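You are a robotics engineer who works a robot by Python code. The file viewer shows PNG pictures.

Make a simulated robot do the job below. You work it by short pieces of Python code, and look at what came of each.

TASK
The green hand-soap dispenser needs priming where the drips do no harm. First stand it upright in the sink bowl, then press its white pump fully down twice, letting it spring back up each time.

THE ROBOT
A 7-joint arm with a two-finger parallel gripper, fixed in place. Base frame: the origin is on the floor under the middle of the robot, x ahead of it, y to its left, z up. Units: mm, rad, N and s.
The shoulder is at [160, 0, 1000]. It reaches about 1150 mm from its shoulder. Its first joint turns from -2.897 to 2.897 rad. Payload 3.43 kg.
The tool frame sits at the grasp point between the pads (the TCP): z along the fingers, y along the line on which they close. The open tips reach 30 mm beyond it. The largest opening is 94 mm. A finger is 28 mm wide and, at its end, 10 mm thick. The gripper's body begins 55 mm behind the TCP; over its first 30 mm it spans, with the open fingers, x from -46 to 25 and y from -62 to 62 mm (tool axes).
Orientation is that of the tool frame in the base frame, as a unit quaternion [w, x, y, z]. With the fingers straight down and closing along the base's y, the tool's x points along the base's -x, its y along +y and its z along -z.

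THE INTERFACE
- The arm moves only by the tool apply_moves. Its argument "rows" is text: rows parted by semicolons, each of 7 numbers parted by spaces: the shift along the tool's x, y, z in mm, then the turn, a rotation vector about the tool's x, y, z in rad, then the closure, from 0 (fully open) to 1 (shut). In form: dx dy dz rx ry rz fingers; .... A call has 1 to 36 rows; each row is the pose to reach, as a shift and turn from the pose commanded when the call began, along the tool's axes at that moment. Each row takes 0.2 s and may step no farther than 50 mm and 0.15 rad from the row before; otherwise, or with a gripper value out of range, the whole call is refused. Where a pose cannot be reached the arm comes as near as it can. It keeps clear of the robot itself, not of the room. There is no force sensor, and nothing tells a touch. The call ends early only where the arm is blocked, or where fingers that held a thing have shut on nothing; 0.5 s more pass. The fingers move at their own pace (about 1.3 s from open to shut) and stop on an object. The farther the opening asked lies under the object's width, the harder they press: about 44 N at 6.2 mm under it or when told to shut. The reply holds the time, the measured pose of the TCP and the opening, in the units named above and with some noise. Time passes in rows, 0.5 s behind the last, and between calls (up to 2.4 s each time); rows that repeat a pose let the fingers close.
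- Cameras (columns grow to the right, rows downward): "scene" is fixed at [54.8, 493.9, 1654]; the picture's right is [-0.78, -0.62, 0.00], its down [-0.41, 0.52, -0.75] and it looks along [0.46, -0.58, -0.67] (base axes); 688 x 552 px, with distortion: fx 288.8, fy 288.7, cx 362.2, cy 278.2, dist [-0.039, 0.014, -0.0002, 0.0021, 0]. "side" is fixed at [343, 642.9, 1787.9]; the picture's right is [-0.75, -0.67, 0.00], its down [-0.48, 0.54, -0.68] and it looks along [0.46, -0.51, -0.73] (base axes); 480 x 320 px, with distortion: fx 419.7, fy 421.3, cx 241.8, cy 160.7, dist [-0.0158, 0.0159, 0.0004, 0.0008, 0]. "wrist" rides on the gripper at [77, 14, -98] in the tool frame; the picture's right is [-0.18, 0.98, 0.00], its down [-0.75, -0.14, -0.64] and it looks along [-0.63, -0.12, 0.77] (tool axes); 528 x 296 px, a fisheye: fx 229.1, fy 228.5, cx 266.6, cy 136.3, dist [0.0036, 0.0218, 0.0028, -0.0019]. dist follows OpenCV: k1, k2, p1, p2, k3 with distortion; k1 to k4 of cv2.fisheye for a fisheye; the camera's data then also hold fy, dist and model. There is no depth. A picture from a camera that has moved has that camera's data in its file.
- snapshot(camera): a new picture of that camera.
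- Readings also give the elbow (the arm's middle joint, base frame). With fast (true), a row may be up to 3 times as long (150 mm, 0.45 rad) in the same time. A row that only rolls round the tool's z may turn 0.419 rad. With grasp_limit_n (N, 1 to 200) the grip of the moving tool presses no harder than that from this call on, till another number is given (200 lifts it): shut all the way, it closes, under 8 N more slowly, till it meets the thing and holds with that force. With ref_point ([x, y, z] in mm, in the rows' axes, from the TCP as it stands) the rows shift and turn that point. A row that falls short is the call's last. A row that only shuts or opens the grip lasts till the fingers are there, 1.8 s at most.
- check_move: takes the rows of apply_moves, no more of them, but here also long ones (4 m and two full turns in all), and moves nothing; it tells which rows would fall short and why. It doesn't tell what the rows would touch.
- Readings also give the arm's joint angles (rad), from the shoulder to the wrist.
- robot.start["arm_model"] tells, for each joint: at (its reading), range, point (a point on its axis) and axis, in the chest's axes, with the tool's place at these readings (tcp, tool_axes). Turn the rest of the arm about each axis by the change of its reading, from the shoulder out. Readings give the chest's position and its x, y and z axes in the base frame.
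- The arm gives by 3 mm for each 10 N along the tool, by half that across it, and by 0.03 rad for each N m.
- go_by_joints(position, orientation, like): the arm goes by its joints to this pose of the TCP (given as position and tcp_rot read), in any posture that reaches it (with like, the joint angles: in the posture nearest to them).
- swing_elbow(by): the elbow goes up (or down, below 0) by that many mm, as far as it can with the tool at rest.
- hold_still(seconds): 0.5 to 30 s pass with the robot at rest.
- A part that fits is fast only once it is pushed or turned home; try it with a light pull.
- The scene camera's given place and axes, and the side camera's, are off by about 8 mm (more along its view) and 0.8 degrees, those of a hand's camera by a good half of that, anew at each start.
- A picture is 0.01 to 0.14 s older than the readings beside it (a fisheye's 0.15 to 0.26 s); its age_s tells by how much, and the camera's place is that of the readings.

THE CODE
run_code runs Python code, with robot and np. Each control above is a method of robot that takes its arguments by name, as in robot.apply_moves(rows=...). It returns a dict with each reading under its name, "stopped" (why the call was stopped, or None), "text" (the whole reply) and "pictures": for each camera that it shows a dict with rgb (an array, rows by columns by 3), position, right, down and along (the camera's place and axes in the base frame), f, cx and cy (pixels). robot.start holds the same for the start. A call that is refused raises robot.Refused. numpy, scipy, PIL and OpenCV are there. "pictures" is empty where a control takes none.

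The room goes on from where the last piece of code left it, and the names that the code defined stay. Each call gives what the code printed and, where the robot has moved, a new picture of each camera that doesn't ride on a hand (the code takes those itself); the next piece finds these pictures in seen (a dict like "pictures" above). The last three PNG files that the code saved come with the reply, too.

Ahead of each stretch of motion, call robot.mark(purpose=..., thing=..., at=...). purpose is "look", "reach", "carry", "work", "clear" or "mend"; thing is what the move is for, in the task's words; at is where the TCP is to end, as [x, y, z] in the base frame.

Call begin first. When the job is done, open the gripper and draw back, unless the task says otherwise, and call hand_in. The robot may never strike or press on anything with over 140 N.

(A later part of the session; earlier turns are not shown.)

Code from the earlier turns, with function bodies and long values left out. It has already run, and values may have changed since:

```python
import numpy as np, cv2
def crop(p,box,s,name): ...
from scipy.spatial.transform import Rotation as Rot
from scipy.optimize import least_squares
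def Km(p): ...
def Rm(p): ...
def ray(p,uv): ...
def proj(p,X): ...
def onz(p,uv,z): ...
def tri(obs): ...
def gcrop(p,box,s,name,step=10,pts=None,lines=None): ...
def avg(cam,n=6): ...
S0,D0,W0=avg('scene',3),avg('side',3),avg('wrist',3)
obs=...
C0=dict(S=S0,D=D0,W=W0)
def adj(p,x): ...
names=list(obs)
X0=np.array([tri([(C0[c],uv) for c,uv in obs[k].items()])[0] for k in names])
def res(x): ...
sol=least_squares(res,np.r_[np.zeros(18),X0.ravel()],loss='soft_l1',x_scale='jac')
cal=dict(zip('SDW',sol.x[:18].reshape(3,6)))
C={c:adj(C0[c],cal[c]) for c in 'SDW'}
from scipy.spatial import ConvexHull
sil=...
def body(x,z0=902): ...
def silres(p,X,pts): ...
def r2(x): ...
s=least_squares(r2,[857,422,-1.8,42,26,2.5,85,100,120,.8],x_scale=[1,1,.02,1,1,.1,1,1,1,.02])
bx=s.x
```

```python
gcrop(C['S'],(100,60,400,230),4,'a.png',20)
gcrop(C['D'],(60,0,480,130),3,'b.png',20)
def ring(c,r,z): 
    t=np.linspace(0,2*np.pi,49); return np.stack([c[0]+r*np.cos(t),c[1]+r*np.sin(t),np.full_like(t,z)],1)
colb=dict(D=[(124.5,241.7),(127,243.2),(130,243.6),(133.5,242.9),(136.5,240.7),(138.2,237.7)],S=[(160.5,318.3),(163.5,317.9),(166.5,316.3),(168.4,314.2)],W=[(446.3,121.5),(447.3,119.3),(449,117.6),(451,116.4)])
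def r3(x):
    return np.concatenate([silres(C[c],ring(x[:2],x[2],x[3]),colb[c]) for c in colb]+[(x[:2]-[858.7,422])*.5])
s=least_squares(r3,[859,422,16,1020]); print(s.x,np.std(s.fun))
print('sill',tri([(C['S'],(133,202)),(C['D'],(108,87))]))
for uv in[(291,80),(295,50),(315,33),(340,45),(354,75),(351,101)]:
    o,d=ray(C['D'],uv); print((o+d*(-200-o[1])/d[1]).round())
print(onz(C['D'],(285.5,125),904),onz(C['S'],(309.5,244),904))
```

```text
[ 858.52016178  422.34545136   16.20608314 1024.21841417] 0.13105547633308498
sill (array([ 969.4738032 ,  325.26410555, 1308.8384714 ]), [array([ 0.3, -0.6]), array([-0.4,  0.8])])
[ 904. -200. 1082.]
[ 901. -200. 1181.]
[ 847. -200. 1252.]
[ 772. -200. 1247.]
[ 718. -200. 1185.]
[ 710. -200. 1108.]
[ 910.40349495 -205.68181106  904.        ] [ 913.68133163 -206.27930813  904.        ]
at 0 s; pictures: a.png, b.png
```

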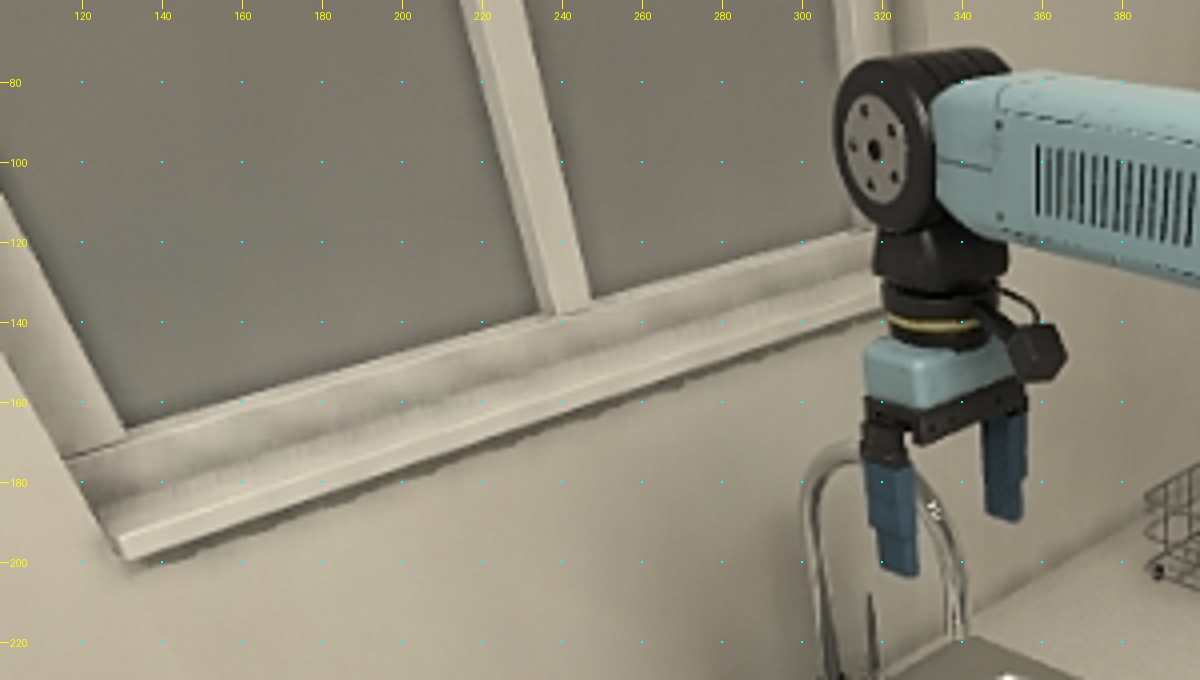

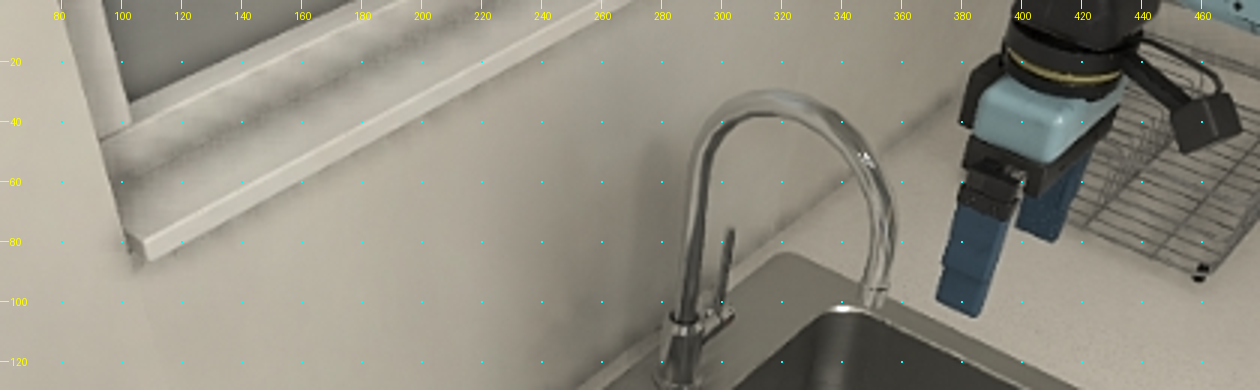

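```python
from scipy.spatial.transform import Slerp
from scipy.interpolate import BSpline
def q2R(q): return Rot.from_quat([q[1],q[2],q[3],q[0]])
def Rdown(yaw_deg):
    a=np.radians(yaw_deg); x=np.array([np.cos(a),np.sin(a),0]); z=np.array([0,0,-1.]); return Rot.from_matrix(np.stack([x,np.cross(z,x),z],1))
cmd=dict(p=np.array(robot.start['position'],float),R=q2R(robot.start['tcp_rot']),g=0.)
def torows(poses):
    out=[]
    for p,R,g in poses:
        d=cmd['R'].inv().apply(np.array(p)-cmd['p']); r=(cmd['R'].inv()*R).as_rotvec()
        out.append(' '.join(f'{v:.2f}' for v in d)+' '+' '.join(f'{v:.5f}' for v in r)+f' {g:.3f}')
    return '; '.join(out)
def run(poses,**kw):
    r=robot.apply_moves(rows=torows(poses),**kw)
    p,R,g=poses[-1]; cmd.update(p=np.array(p,float),R=R,g=g)
    print('cmd',cmd['p'].round(1),'meas',r['position'],'err',(np.array(r['position'])-cmd['p']).round(1),'rot',(q2R(r['tcp_rot'])*R.inv()).as_rotvec().round(4),'open',r['opening'],'stopped',r['stopped'],'t',r['clock'])
    return r
def path(ctrl,R1=None,g1=None,vmax=42,rs=(0,1),ramp=3):
    pts=np.array([cmd['p']]+[np.array(c,float) for c in ctrl]); n=len(pts); k=min(n-1,3)
    kn=np.r_[np.zeros(k),np.linspace(0,1,n-k+1),np.ones(k)]
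    Q=BSpline(kn,pts,k)(np.linspace(0,1,600)); s=np.r_[0,np.cumsum(np.linalg.norm(np.diff(Q,axis=0),axis=1))]
    R0=cmd['R']; R1=R0 if R1 is None else R1; g0=cmd['g']; g1=g0 if g1 is None else g1
    sl=Slerp([0,1],Rot.concatenate([R0,R1]))
    for N in range(2,37):
        i=np.arange(N)+.5; v=np.minimum(1,np.minimum(i,N-i)/ramp); u=np.cumsum(v)/v.sum()
        w=np.clip((u-rs[0])/(rs[1]-rs[0]),0,1); w=.5*w+.5*w*w*(3-2*w)
        if np.diff(np.r_[0,u]).max()*s[-1]<=vmax and np.diff(np.r_[0,w]).max()*(R0.inv()*R1).magnitude()<=.14: break
    return [(np.array([np.interp(a*s[-1],s,Q[:,j]) for j in range(3)]),sl(b),g0+(g1-g0)*b) for a,b in zip(u,w)]
def wr(n=2): return adj(avg('wrist',n),cal['W'])
Rg=Rdown(-102)
ps=path([(700,190,1325),(858.6,422.2,1240),(858.6,422.2,1125)],Rg,.33,rs=(0,.9))
print(len(ps),robot.check_move(rows=torows(ps+[((858.6,422.2,1052),Rg,.33)]))['text'])
print(np.array([p[0] for p in ps]).round())
```

```text
18 every row is in reach
[[ 566.  -32. 1338.]
 [ 577.  -14. 1336.]
 [ 595.   15. 1334.]
 [ 616.   50. 1329.]
 [ 638.   85. 1324.]
 [ 660.  119. 1318.]
 [ 682.  153. 1310.]
 [ 703.  187. 1301.]
 [ 725.  221. 1291.]
 [ 747.  254. 1279.]
 [ 768.  287. 1266.]
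 [ 789.  319. 1250.]
 [ 809.  349. 1231.]
 [ 829.  378. 1209.]
 [ 846.  403. 1181.]
 [ 856.  418. 1152.]
 [ 858.  422. 1132.]
 [ 859.  422. 1125.]]
at 0 s; pictures: scene, side
```

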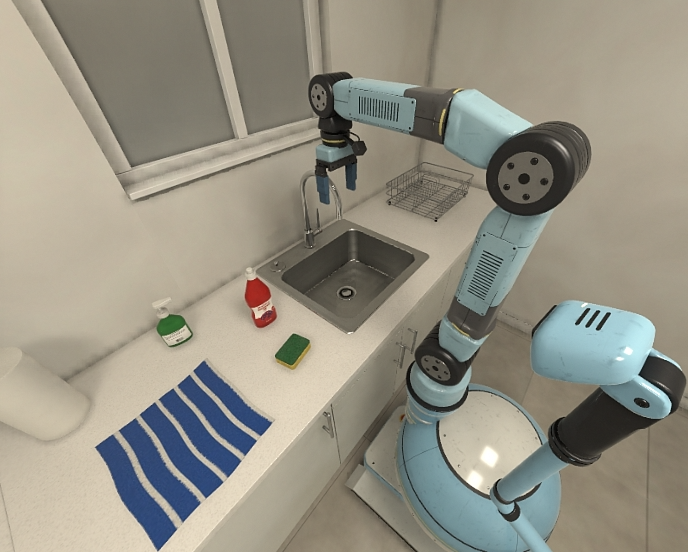

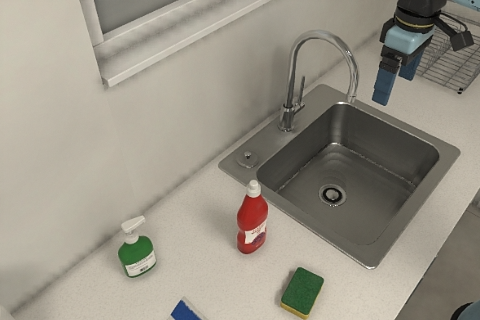

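```python
robot.mark(purpose='reach',thing='green hand-soap dispenser',at=[858.6,422.2,1052])
r=run(ps); print(r['text'])
W1=wr()
gcrop(W1,(160,20,380,220),5,'a.png',10,lines=[proj(W1,ring((858.6,422.2),16.2,z)) for z in(1024,1040)]+[proj(W1,np.vstack([q,q[:1]])) for q in body(bx)[1:3]],pts=proj(W1,[[858.6,422.2,1070.5],[850.6,386.4,1069.8],[852.4,432.7,1070],[869,430,1070.6]]))
gcrop(W1,(160,20,380,220),5,'b.png',10)
```

```text
cmd [ 858.6  422.2 1125. ] meas [858.6, 421.8, 1126.2] err [ 0.  -0.4  1.2] rot [ 0.0013 -0.0016  0.0012] open 63.9 stopped None t 4.8
clock: 4.8
position: [858.6, 421.8, 1126.2]
tcp_rot: [0.001, -0.63, 0.777, 0.0]
opening: 63.9
joint angles: [-0.408, 0.764, 0.302, 0.923, -0.208, 1.477, -0.716]
elbow: [499.4, 161.4, 1331.1]
joints allow a turn about the tool's z of: [4.014, -2.443]
chest position: [161.6, -0.2, 998.5]
chest axes: [[1.0, 0.0, -0.0007], [0.0, 1.0, -0.0001], [0.0007, 0.0001, 1.0]]
at 5 s; pictures: scene, side, a.png, b.png
```

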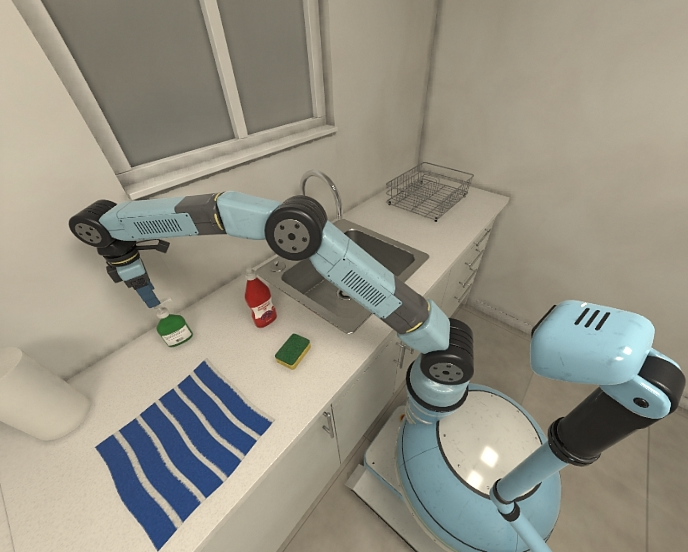

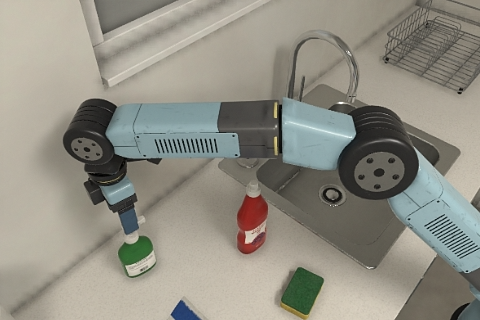

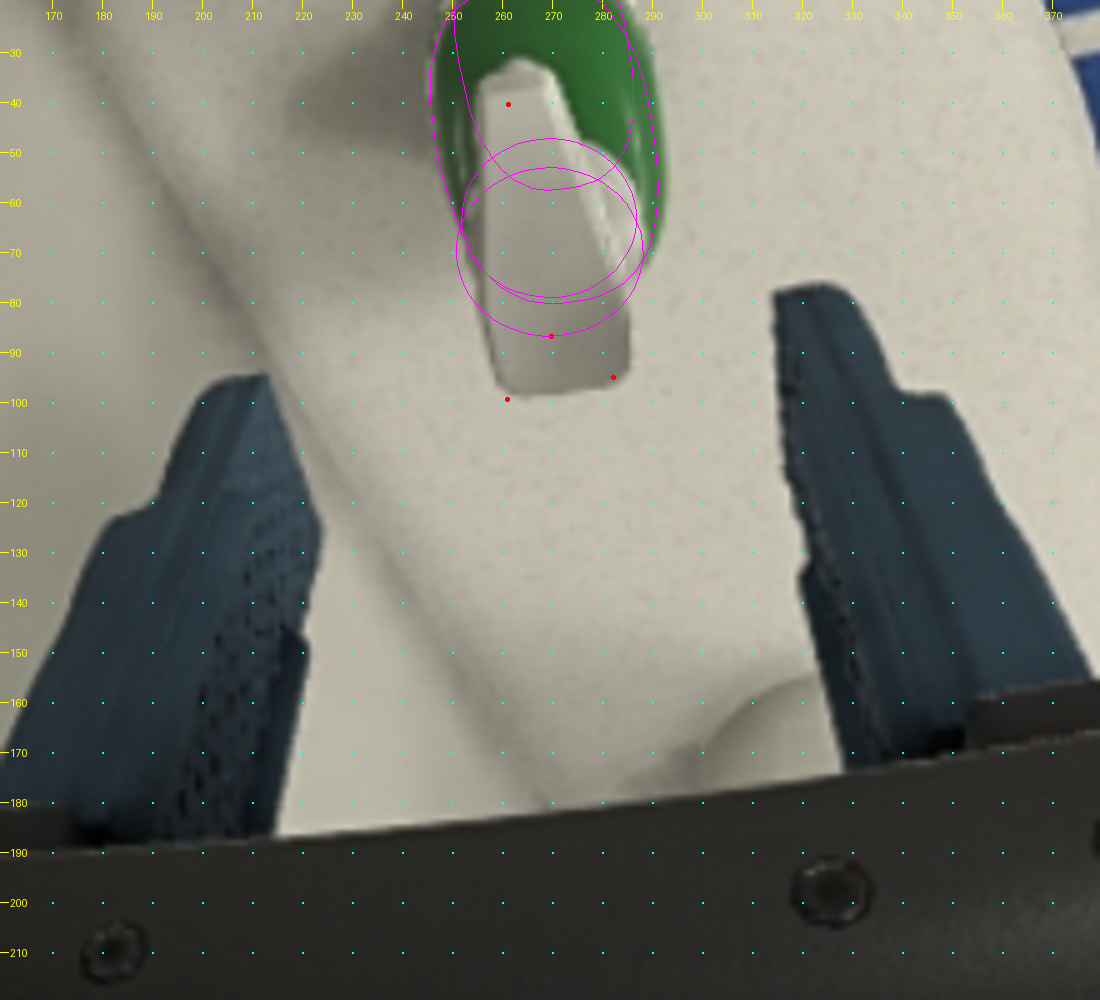

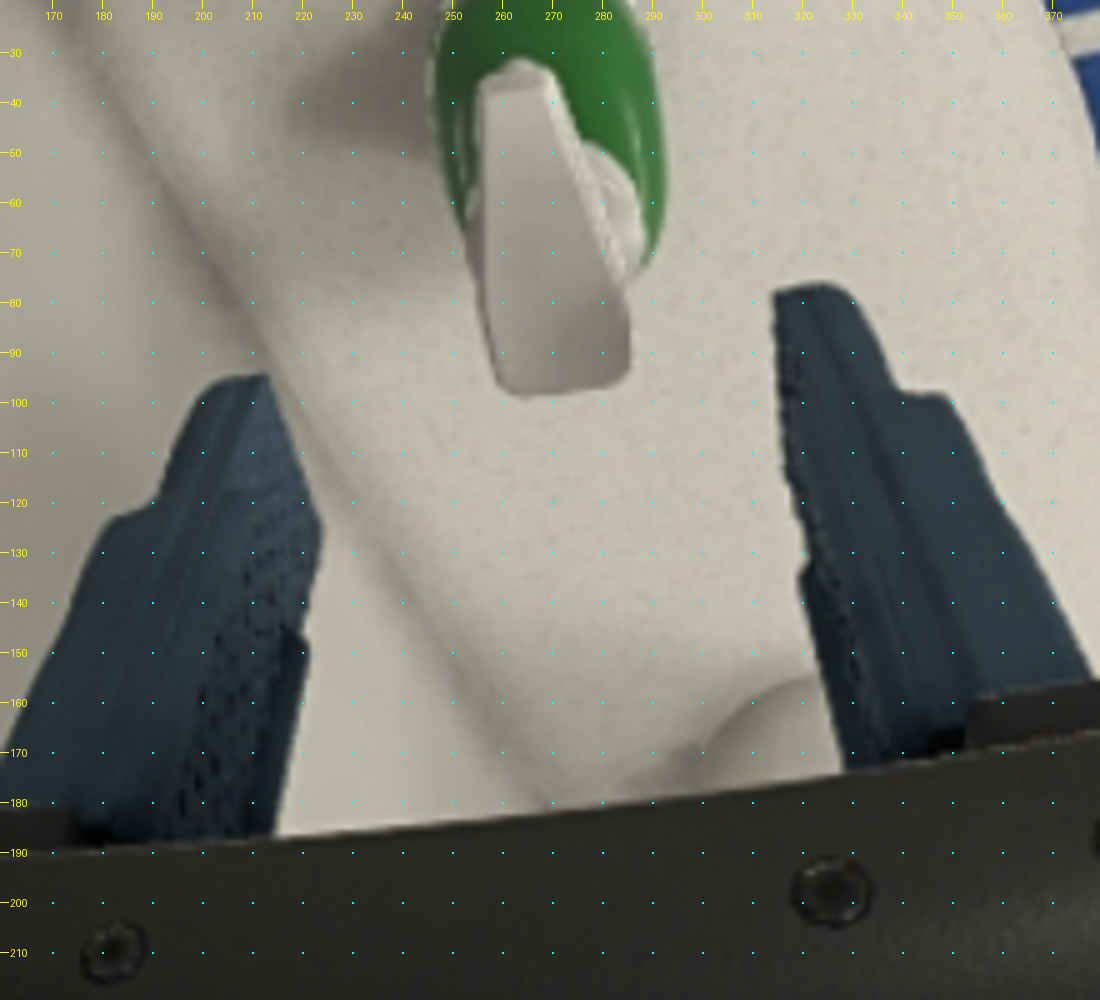

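```python
G=np.array([858.1,422.4,1049.5])
ps=path([G],g1=.42,vmax=22,ramp=2)
ps+=[(G,Rg,1.)]
r=run(ps); rG=r
W2=wr()
gcrop(W2,(160,0,380,200),5,'a.png',10,lines=[proj(W2,ring((858.3,422.2),16.2,z)) for z in(1024,1040)])
D2=adj(avg('side',2),cal['D']); gcrop(D2,(90,170,190,290),8,'b.png',10)
S2=adj(avg('scene',2),cal['S']); gcrop(S2,(120,260,210,355),10,'c.png',10)
```

```text
cmd [ 858.1  422.4 1049.5] meas [859.2, 422.2, 1050.4] err [ 1.1 -0.2  0.9] rot [0.0016 0.0013 0.0012] open 30.2 stopped None t 7.2
at 7 s; pictures: scene, side, a.png, b.png, c.png
```

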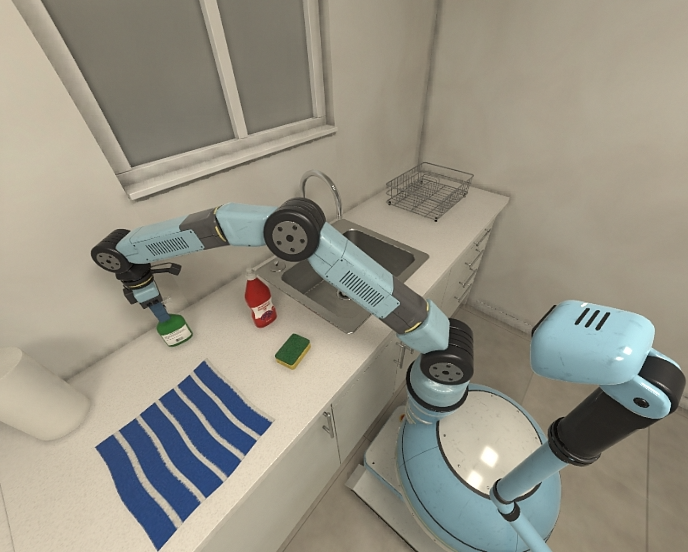

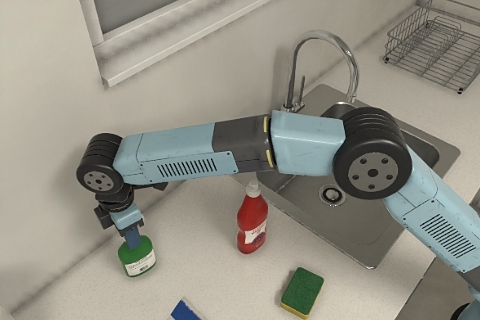

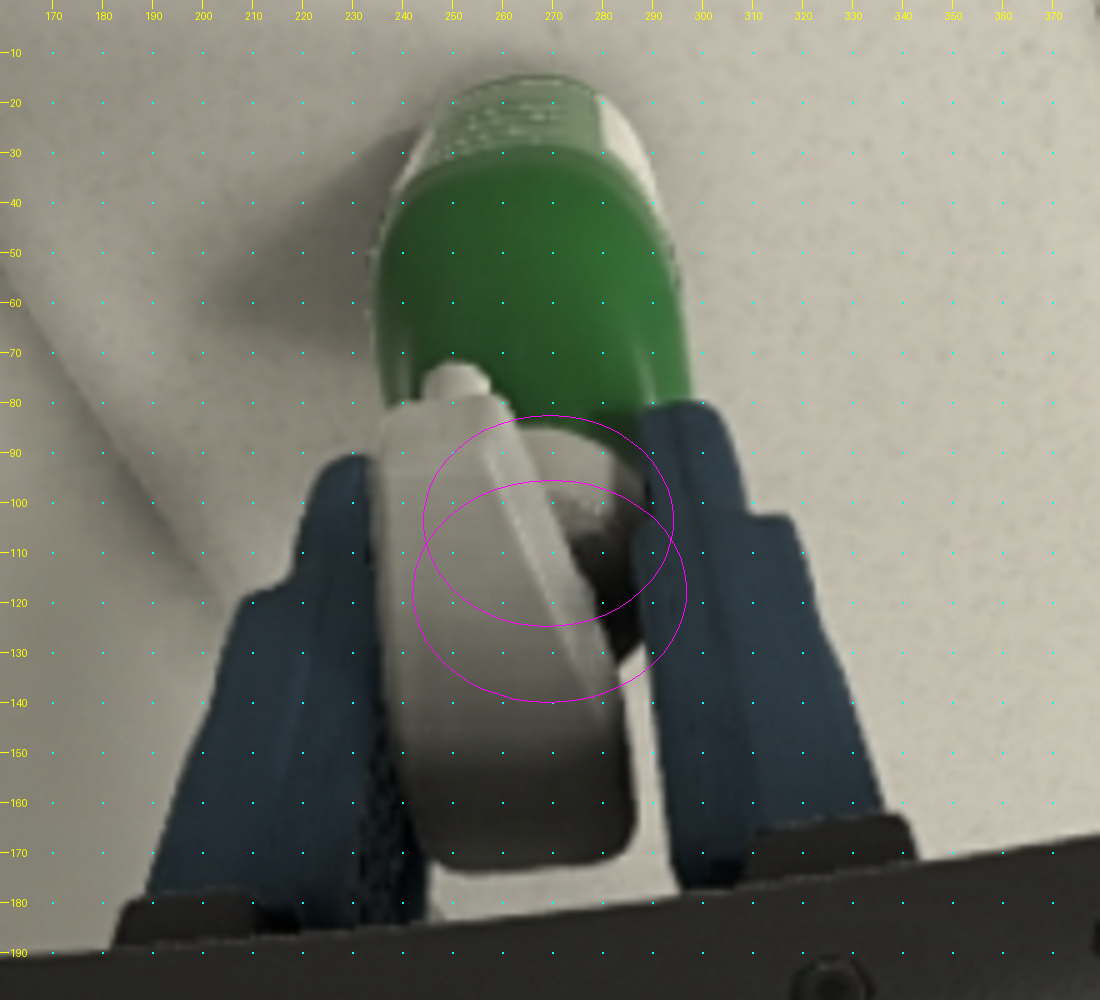

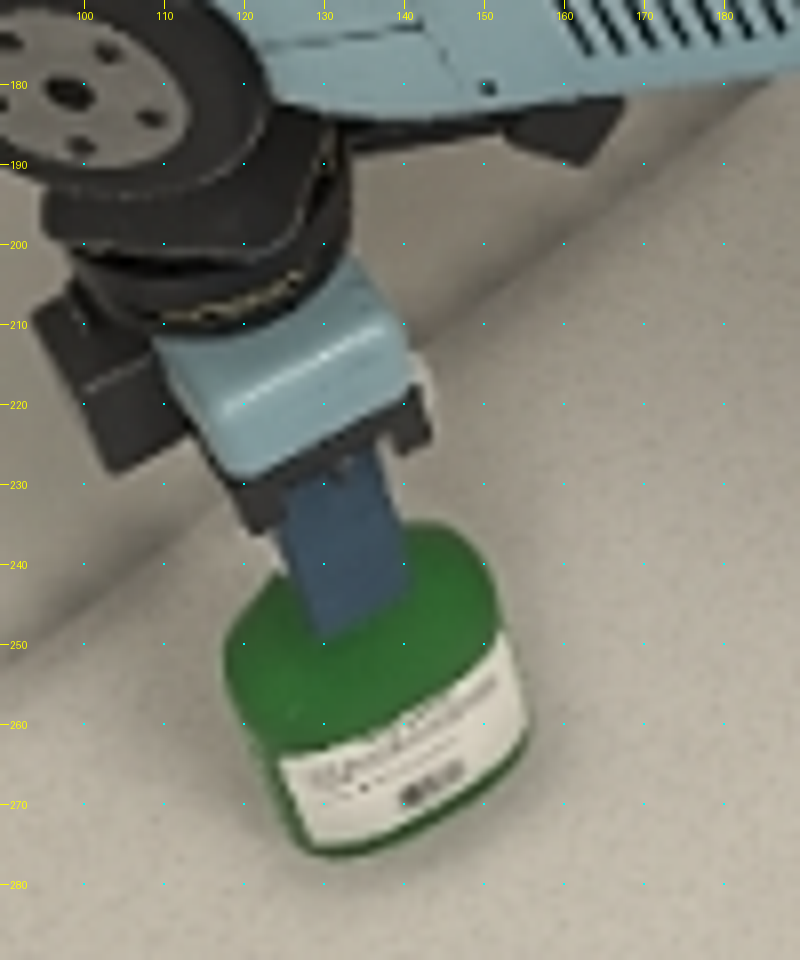

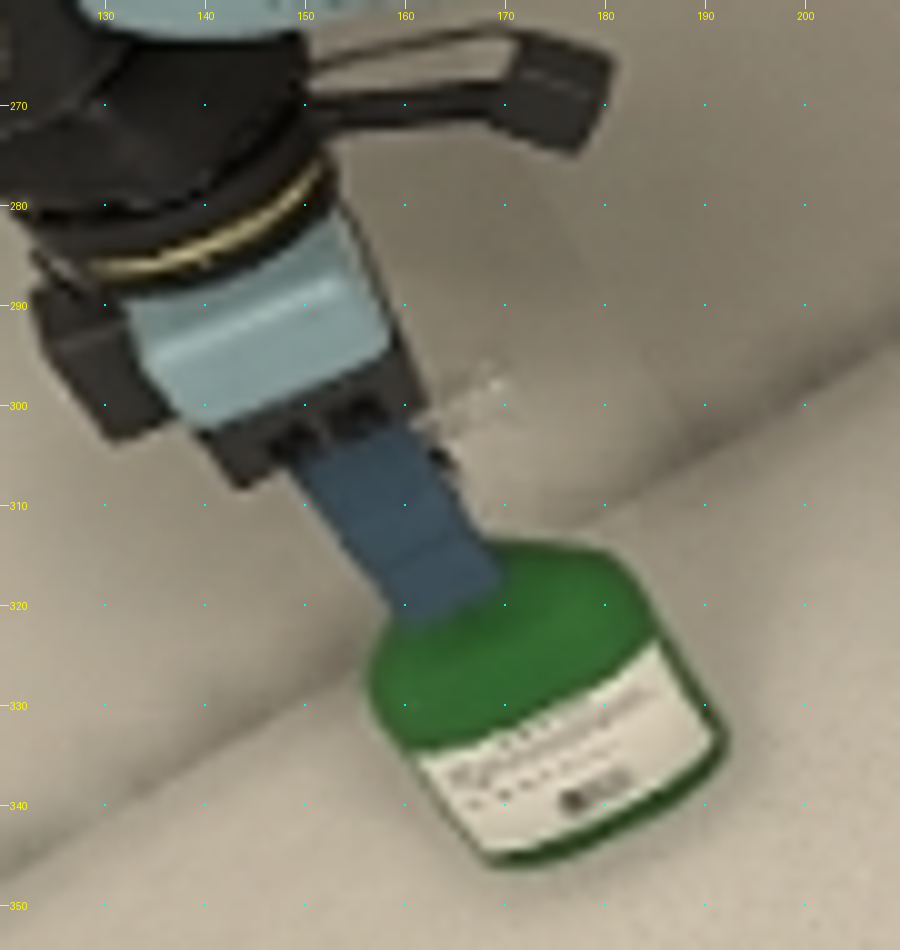

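```python
T=np.array([605,-95.]); Rp=Rdown(-146)
ps=path([(858,422,1130),(855,380,1165),(850,130,1165),(700,-10,1165),(605,-95,1150),(605,-95,1040),(605,-95,912)],Rp,vmax=40,rs=(.12,.75))
print(len(ps),robot.check_move(rows=torows(ps+[((605,-95,875),Rp,1)]))['text'])
for p,R,g in ps: print(p.round(),round(np.hypot(p[0]-705,p[1]-200)),round(np.hypot(max(710-p[0],0),p[1]+200)))
```

```text
26 every row is in reach
[ 858.  422. 1056.] 270 622
[ 858.  421. 1075.] 269 621
[ 858.  416. 1107.] 265 616
[ 857.  396. 1139.] 248 596
[ 855.  361. 1154.] 220 561
[ 854.  323. 1160.] 193 523
[ 852.  284. 1163.] 169 484
[ 849.  246. 1164.] 151 446
[ 843.  208. 1165.] 138 408
[ 833.  170. 1165.] 132 370
[ 820.  134. 1165.] 132 334
[ 801.  100. 1165.] 138 300
[ 778.   69. 1165.] 150 269
[ 752.   41. 1164.] 166 241
[ 725.   14. 1163.] 188 214
[ 696.  -13. 1162.] 213 188
[ 668.  -38. 1158.] 241 167
[ 641.  -63. 1147.] 271 153
[ 619.  -82. 1122.] 295 149
[ 610.  -91. 1085.] 306 148
[ 607.  -94. 1047.] 310 148
[ 605.  -95. 1009.] 311 148
[605. -95. 970.] 311 148
[605. -95. 938.] 311 148
[605. -95. 918.] 311 148
[605. -95. 912.] 311 148
at 7 s; pictures: scene, side
```

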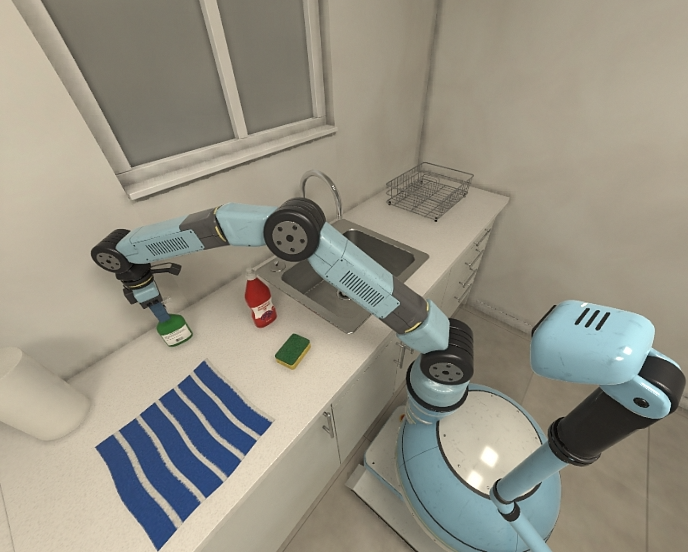

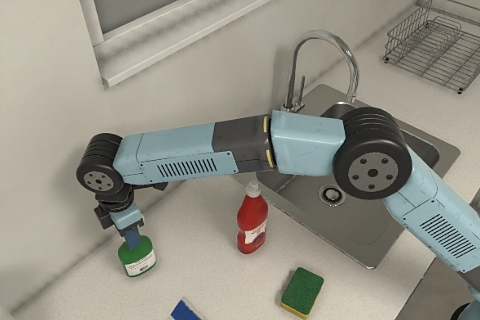

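```python
robot.mark(purpose='carry',thing='green hand-soap dispenser',at=[605,-95,881])
r=run(ps)
W3=wr(); D3=adj(avg('side',2),cal['D']); S3=adj(avg('scene',2),cal['S'])
gcrop(W3,(0,0,528,296),2.5,'a.png',20)
gcrop(W3,(160,0,380,200),5,'b.png',10)
gcrop(D3,(290,120,410,250),8,'c.png',10)
```

```text
cmd [605. -95. 912.] meas [604.1, -95.3, 913.9] err [-0.9 -0.3  1.9] rot [ 0.0007  0.0044 -0.0005] open 30.2 stopped None t 12.9
at 13 s; pictures: scene, side, a.png, b.png, c.png
```

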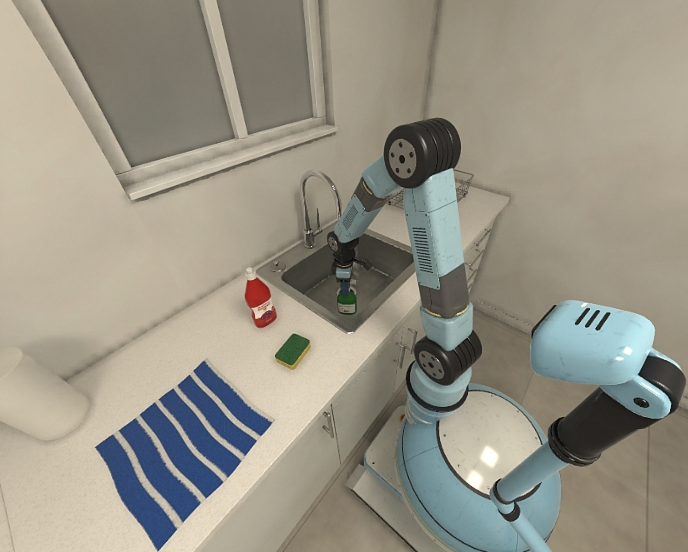

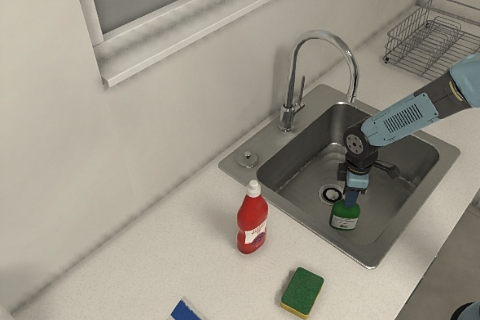

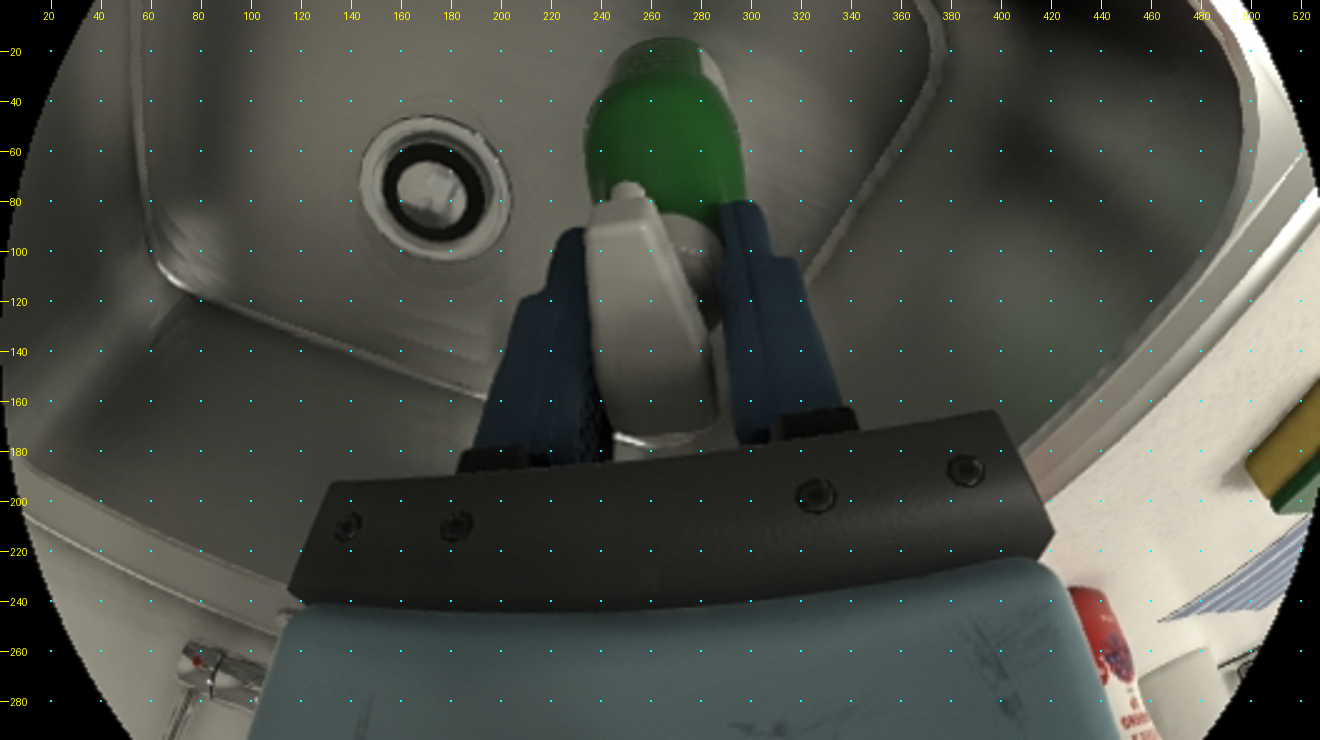

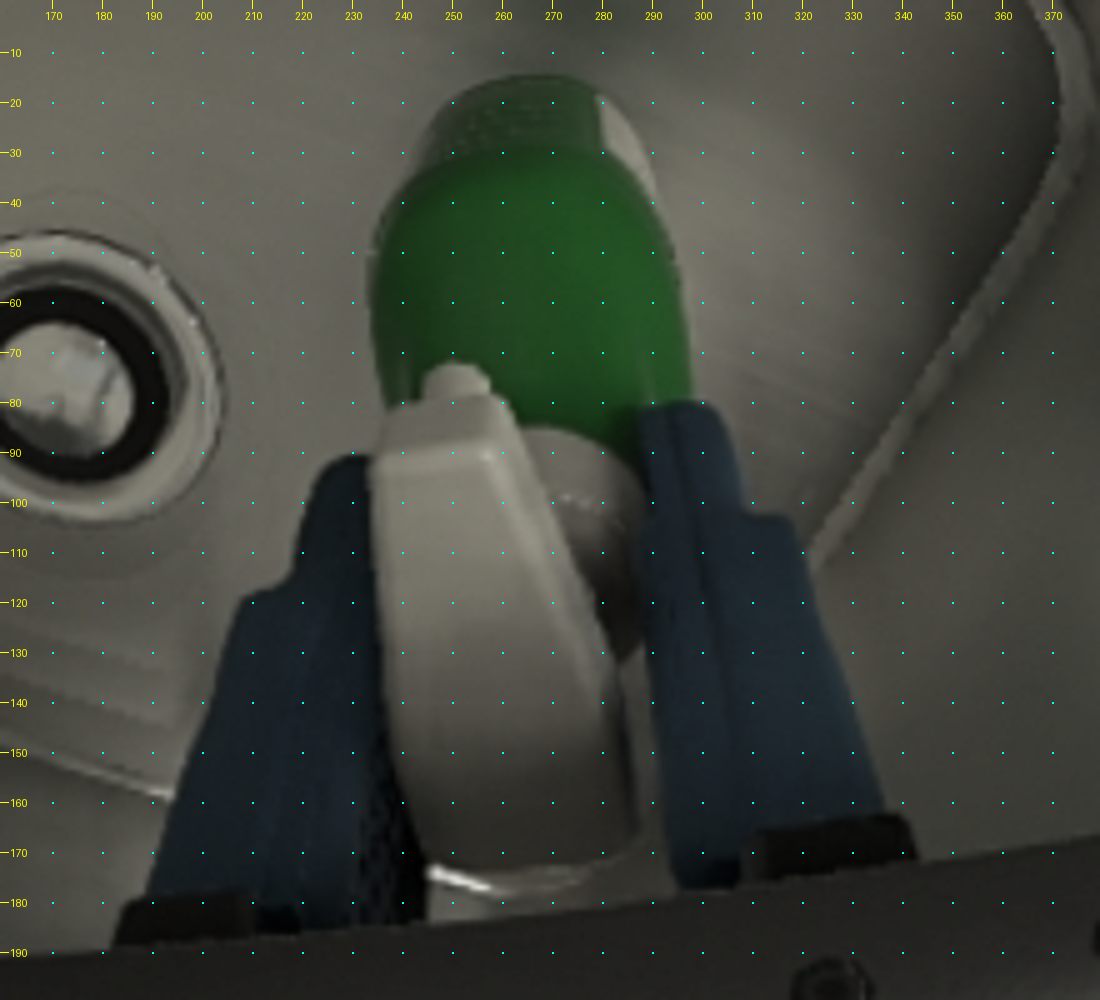

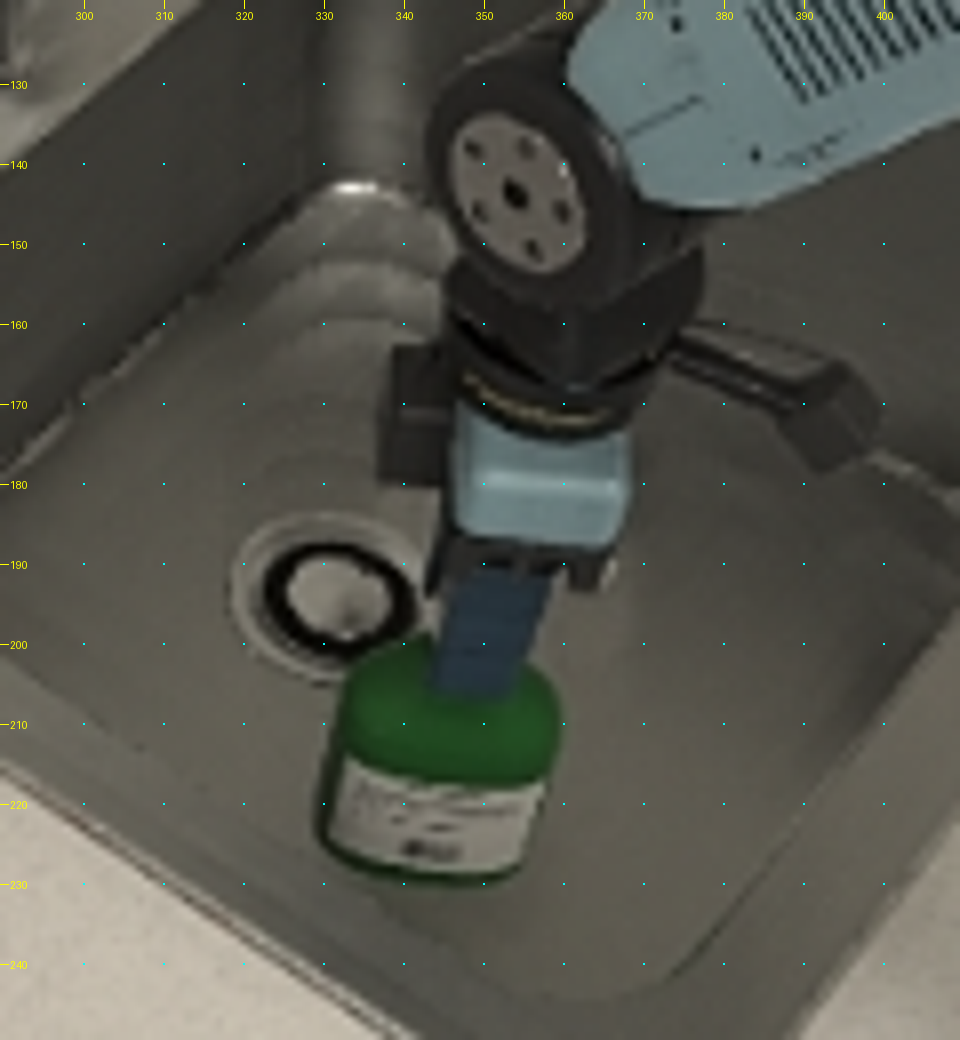

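```python
dr=[(W3,[(143.6,71),(148,56),(159,48),(170,45.6),(190,52.5),(200,65),(204.4,80),(198,96),(180,104.2),(160,98),(148,86)]),
    (C['D'],[(318,193),(322,186),(331,183.4),(342,187.5),(346.2,196),(342,203.5),(333,206),(322,201.5)]),
    (C['W'],[(211.8,53),(225,40),(239.7,53),(226,66.3)]),(C['S'],[(336.3,292),(345.5,285),(355.5,292.5),(346,299.5)])]
s=least_squares(lambda x:np.concatenate([silres(p,ring(x[:2],x[2],x[3]),q) for p,q in dr]),[700,-200,42,733]); print(s.x,np.std(s.fun))
def r4(x):
    X=np.vstack(body(x[:10],x[10])); return np.r_[np.concatenate([silres(C[c],X,sil[c]) for c in sil]),(x[9]-.8)*5]
s2=least_squares(r4,np.r_[bx,902],x_scale=[1,1,.02,1,1,.1,1,1,1,.02,1]); print(s2.x.round(2),np.std(s2.fun))
for z in(733,740): print([onz(W3,uv,z)[:2].round().tolist() for uv in[(57,20),(59,70),(100,121),(190,156),(370,20),(350,62),(323,105)]])
gcrop(W3,(120,20,230,130),8,'a.png',10,lines=[proj(W3,ring(s.x[:2],s.x[2],s.x[3]))])
```

```text
[ 697.60256529 -195.25279866   44.93895699  739.97223963] 0.4966551776059184
[ 8.5850e+02  4.2212e+02 -1.8000e+00  3.8390e+01  2.4450e+01  2.5200e+00
  7.7480e+01  8.3500e+01  1.0290e+02  8.1000e-01  9.0422e+02] 0.2194220890784374
[[667.0, -410.0], [756.0, -411.0], [837.0, -323.0], [846.0, -140.0], [523.0, 9.0], [585.0, 17.0], [661.0, 18.0]]
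[[664.0, -403.0], [751.0, -404.0], [830.0, -319.0], [838.0, -140.0], [523.0, 6.0], [584.0, 13.0], [658.0, 15.0]]
at 13 s; pictures: a.png
```

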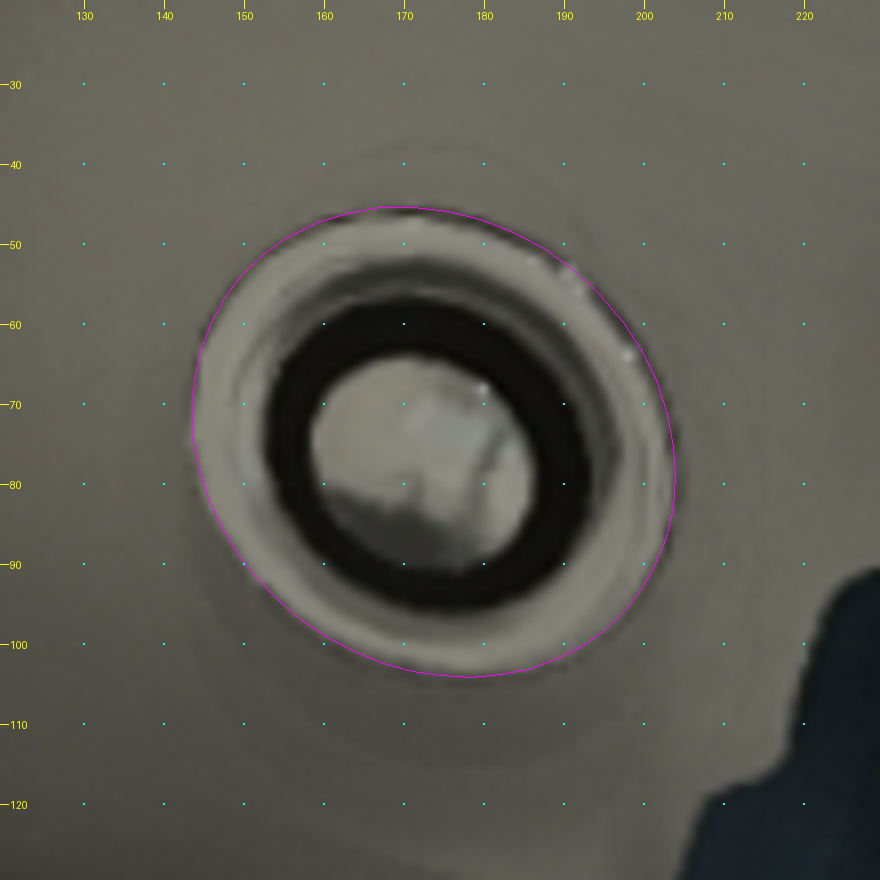

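```python
robot.mark(purpose='carry',thing='green hand-soap dispenser',at=[605,-95,884])
def vz(zs,g=None,xy=None): 
    xy=cmd['p'][:2] if xy is None else xy
    return [(np.r_[xy,z],cmd['R'],cmd['g'] if g is None else g) for z in zs]
r=run(vz([907,898,891,886,882.5]))
W4=wr(); D4=adj(avg('side',2),cal['D'])
print(W4['position']-W3['position'])
gcrop(W4,(160,0,380,200),5,'b.png',10)
gcrop(D4,(290,120,410,250),8,'c.png',10)
```

```text
cmd [605.  -95.  882.5] meas [605.0, -94.3, 884.0] err [0.  0.7 1.5] rot [ 0.0007  0.0044 -0.0005] open 30.2 stopped None t 14.4
[  1.29849541  -0.80210517 -30.20023625]
at 14 s; pictures: scene, side, b.png, c.png
```

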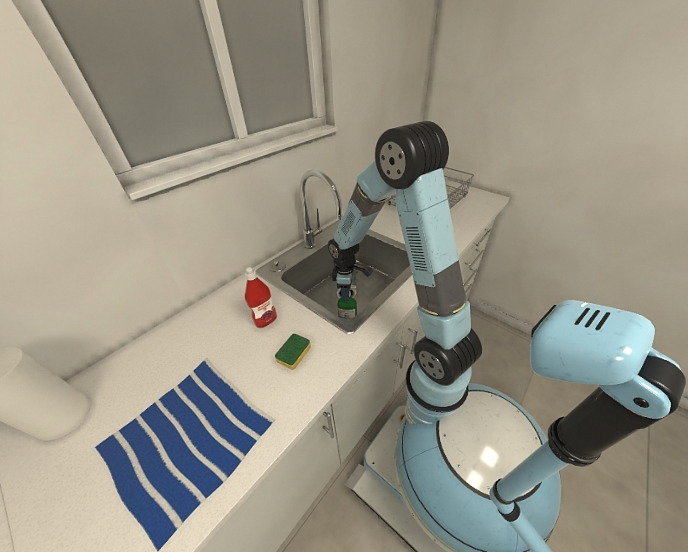

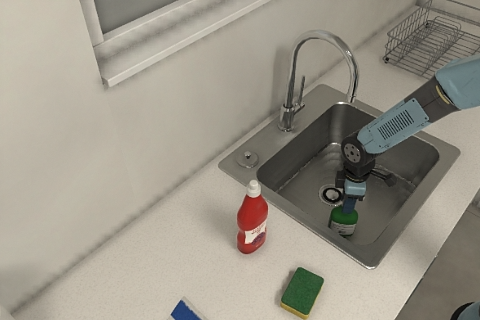

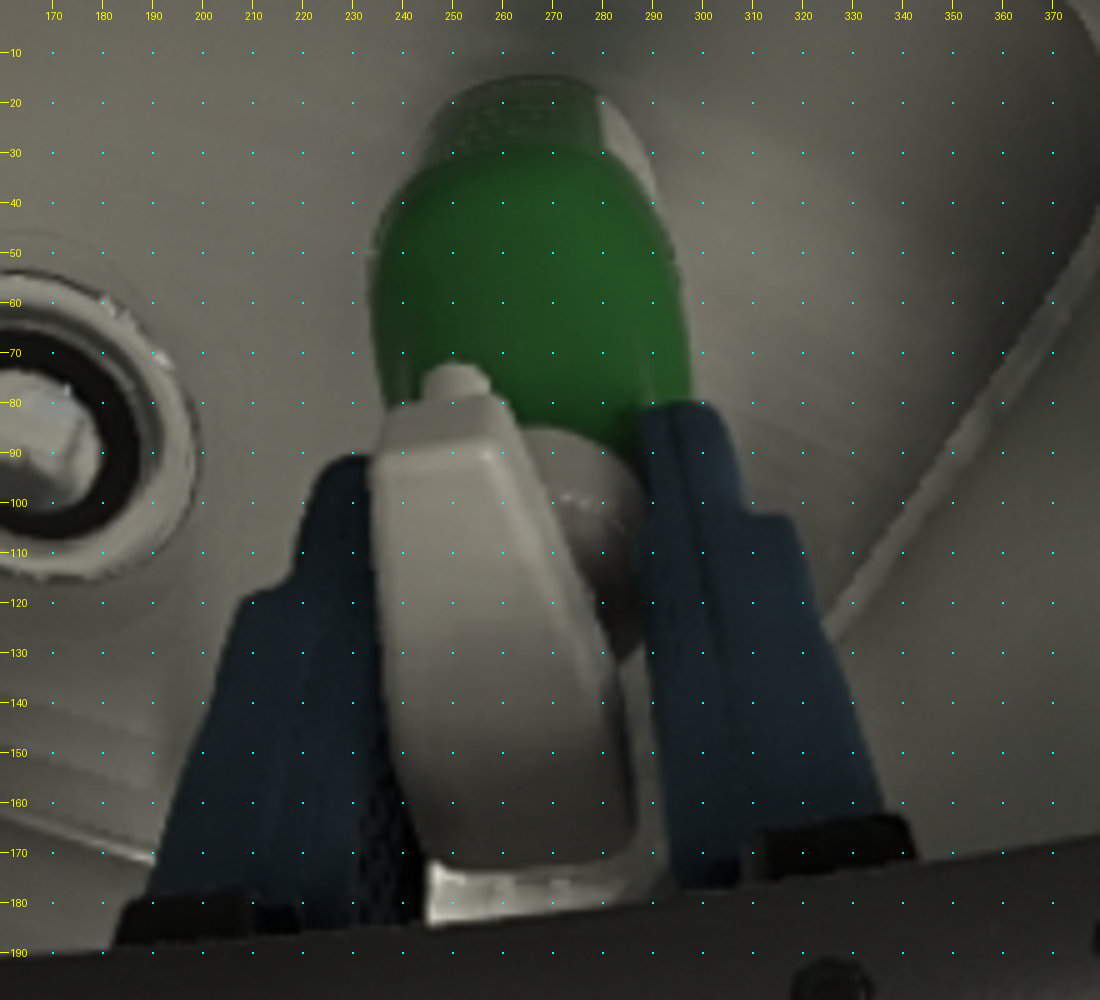

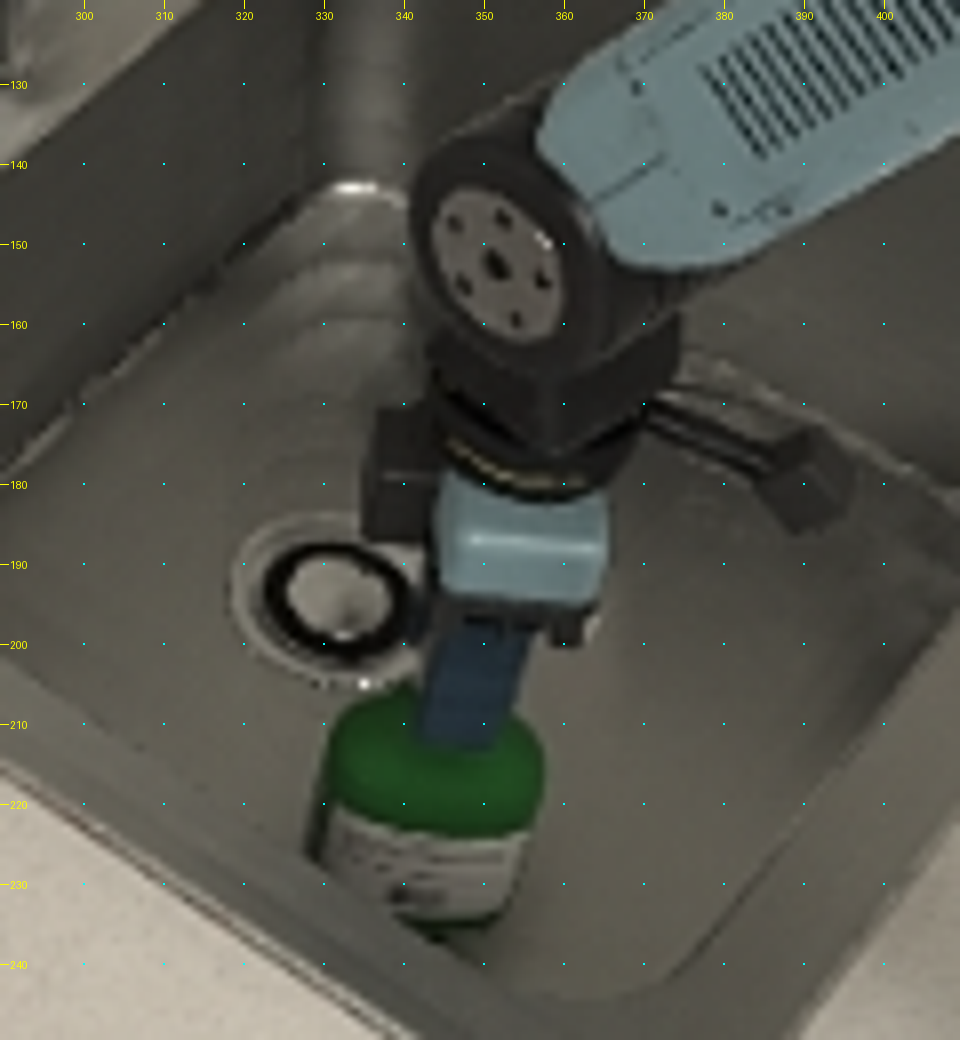

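```python
r=run(vz([880.3,878.5]))
W5=wr(); D5=adj(avg('side',2),cal['D'])
print(W5['position']-W4['position'], r['joint angles'])
def shift(A,B,box):
    a=cv2.cvtColor(A['rgb'],cv2.COLOR_RGB2GRAY).astype(np.float32); b=cv2.cvtColor(B['rgb'],cv2.COLOR_RGB2GRAY).astype(np.float32)
    t=a[box[1]:box[3],box[0]:box[2]]
    m=20; x0=max(0,box[0]-m); y0=max(0,box[1]-m)
    c=cv2.matchTemplate(b[y0:box[3]+m,x0:box[2]+m],t,cv2.TM_CCOEFF_NORMED); _,_,_,l=cv2.minMaxLoc(c)
    M=np.array([[1,0,l[0]+x0],[0,1,l[1]+y0]],np.float32)
    cc,M=cv2.findTransformECC(t,b,M,cv2.MOTION_TRANSLATION,(3,100,1e-6),None,1)
    return (M[:,2]-box[:2]).round(2),round(cc,3)
print('drain 3-4',shift(W3,W4,(140,42,208,108)),'4-5',shift(W4,W5,(130,50,203,118)))
print('head',shift(W4,W5,(236,65,280,110)))
print('side label 3-4',shift(D3,D4,(334,208,360,226)),'4-5',shift(D4,D5,(334,213,358,230)))
print('side wrist 3-4',shift(D3,D4,(344,130,366,156)),'4-5',shift(D4,D5,(342,140,364,165)))
gcrop(W5,(160,0,380,200),5,'b.png',10)
```

```text
cmd [605.  -95.  878.5] meas [604.9, -94.5, 880.4] err [-0.1  0.5  1.9] rot [ 0.0007  0.0044 -0.0005] open 30.2 stopped None t 15.1
[-0.49845876  0.60251155 -3.29988335] [0.22, 0.34, 0.01, 2.304, -0.01, 0.501, -0.792]
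drain 3-4 (array([-7.1 ,  9.46]), 0.841) 4-5 (array([-0.61,  0.6 ]), 0.988)
head (array([0.02, 0.  ]), 1.0)
side label 3-4 (array([-1.96,  5.78]), 0.953) 4-5 (array([-0.14,  0.59]), 0.963)
side wrist 3-4 (array([-2.51,  9.04]), 0.868) 4-5 (array([-0.23,  0.94]), 0.973)
at 15 s; pictures: scene, side, b.png
```

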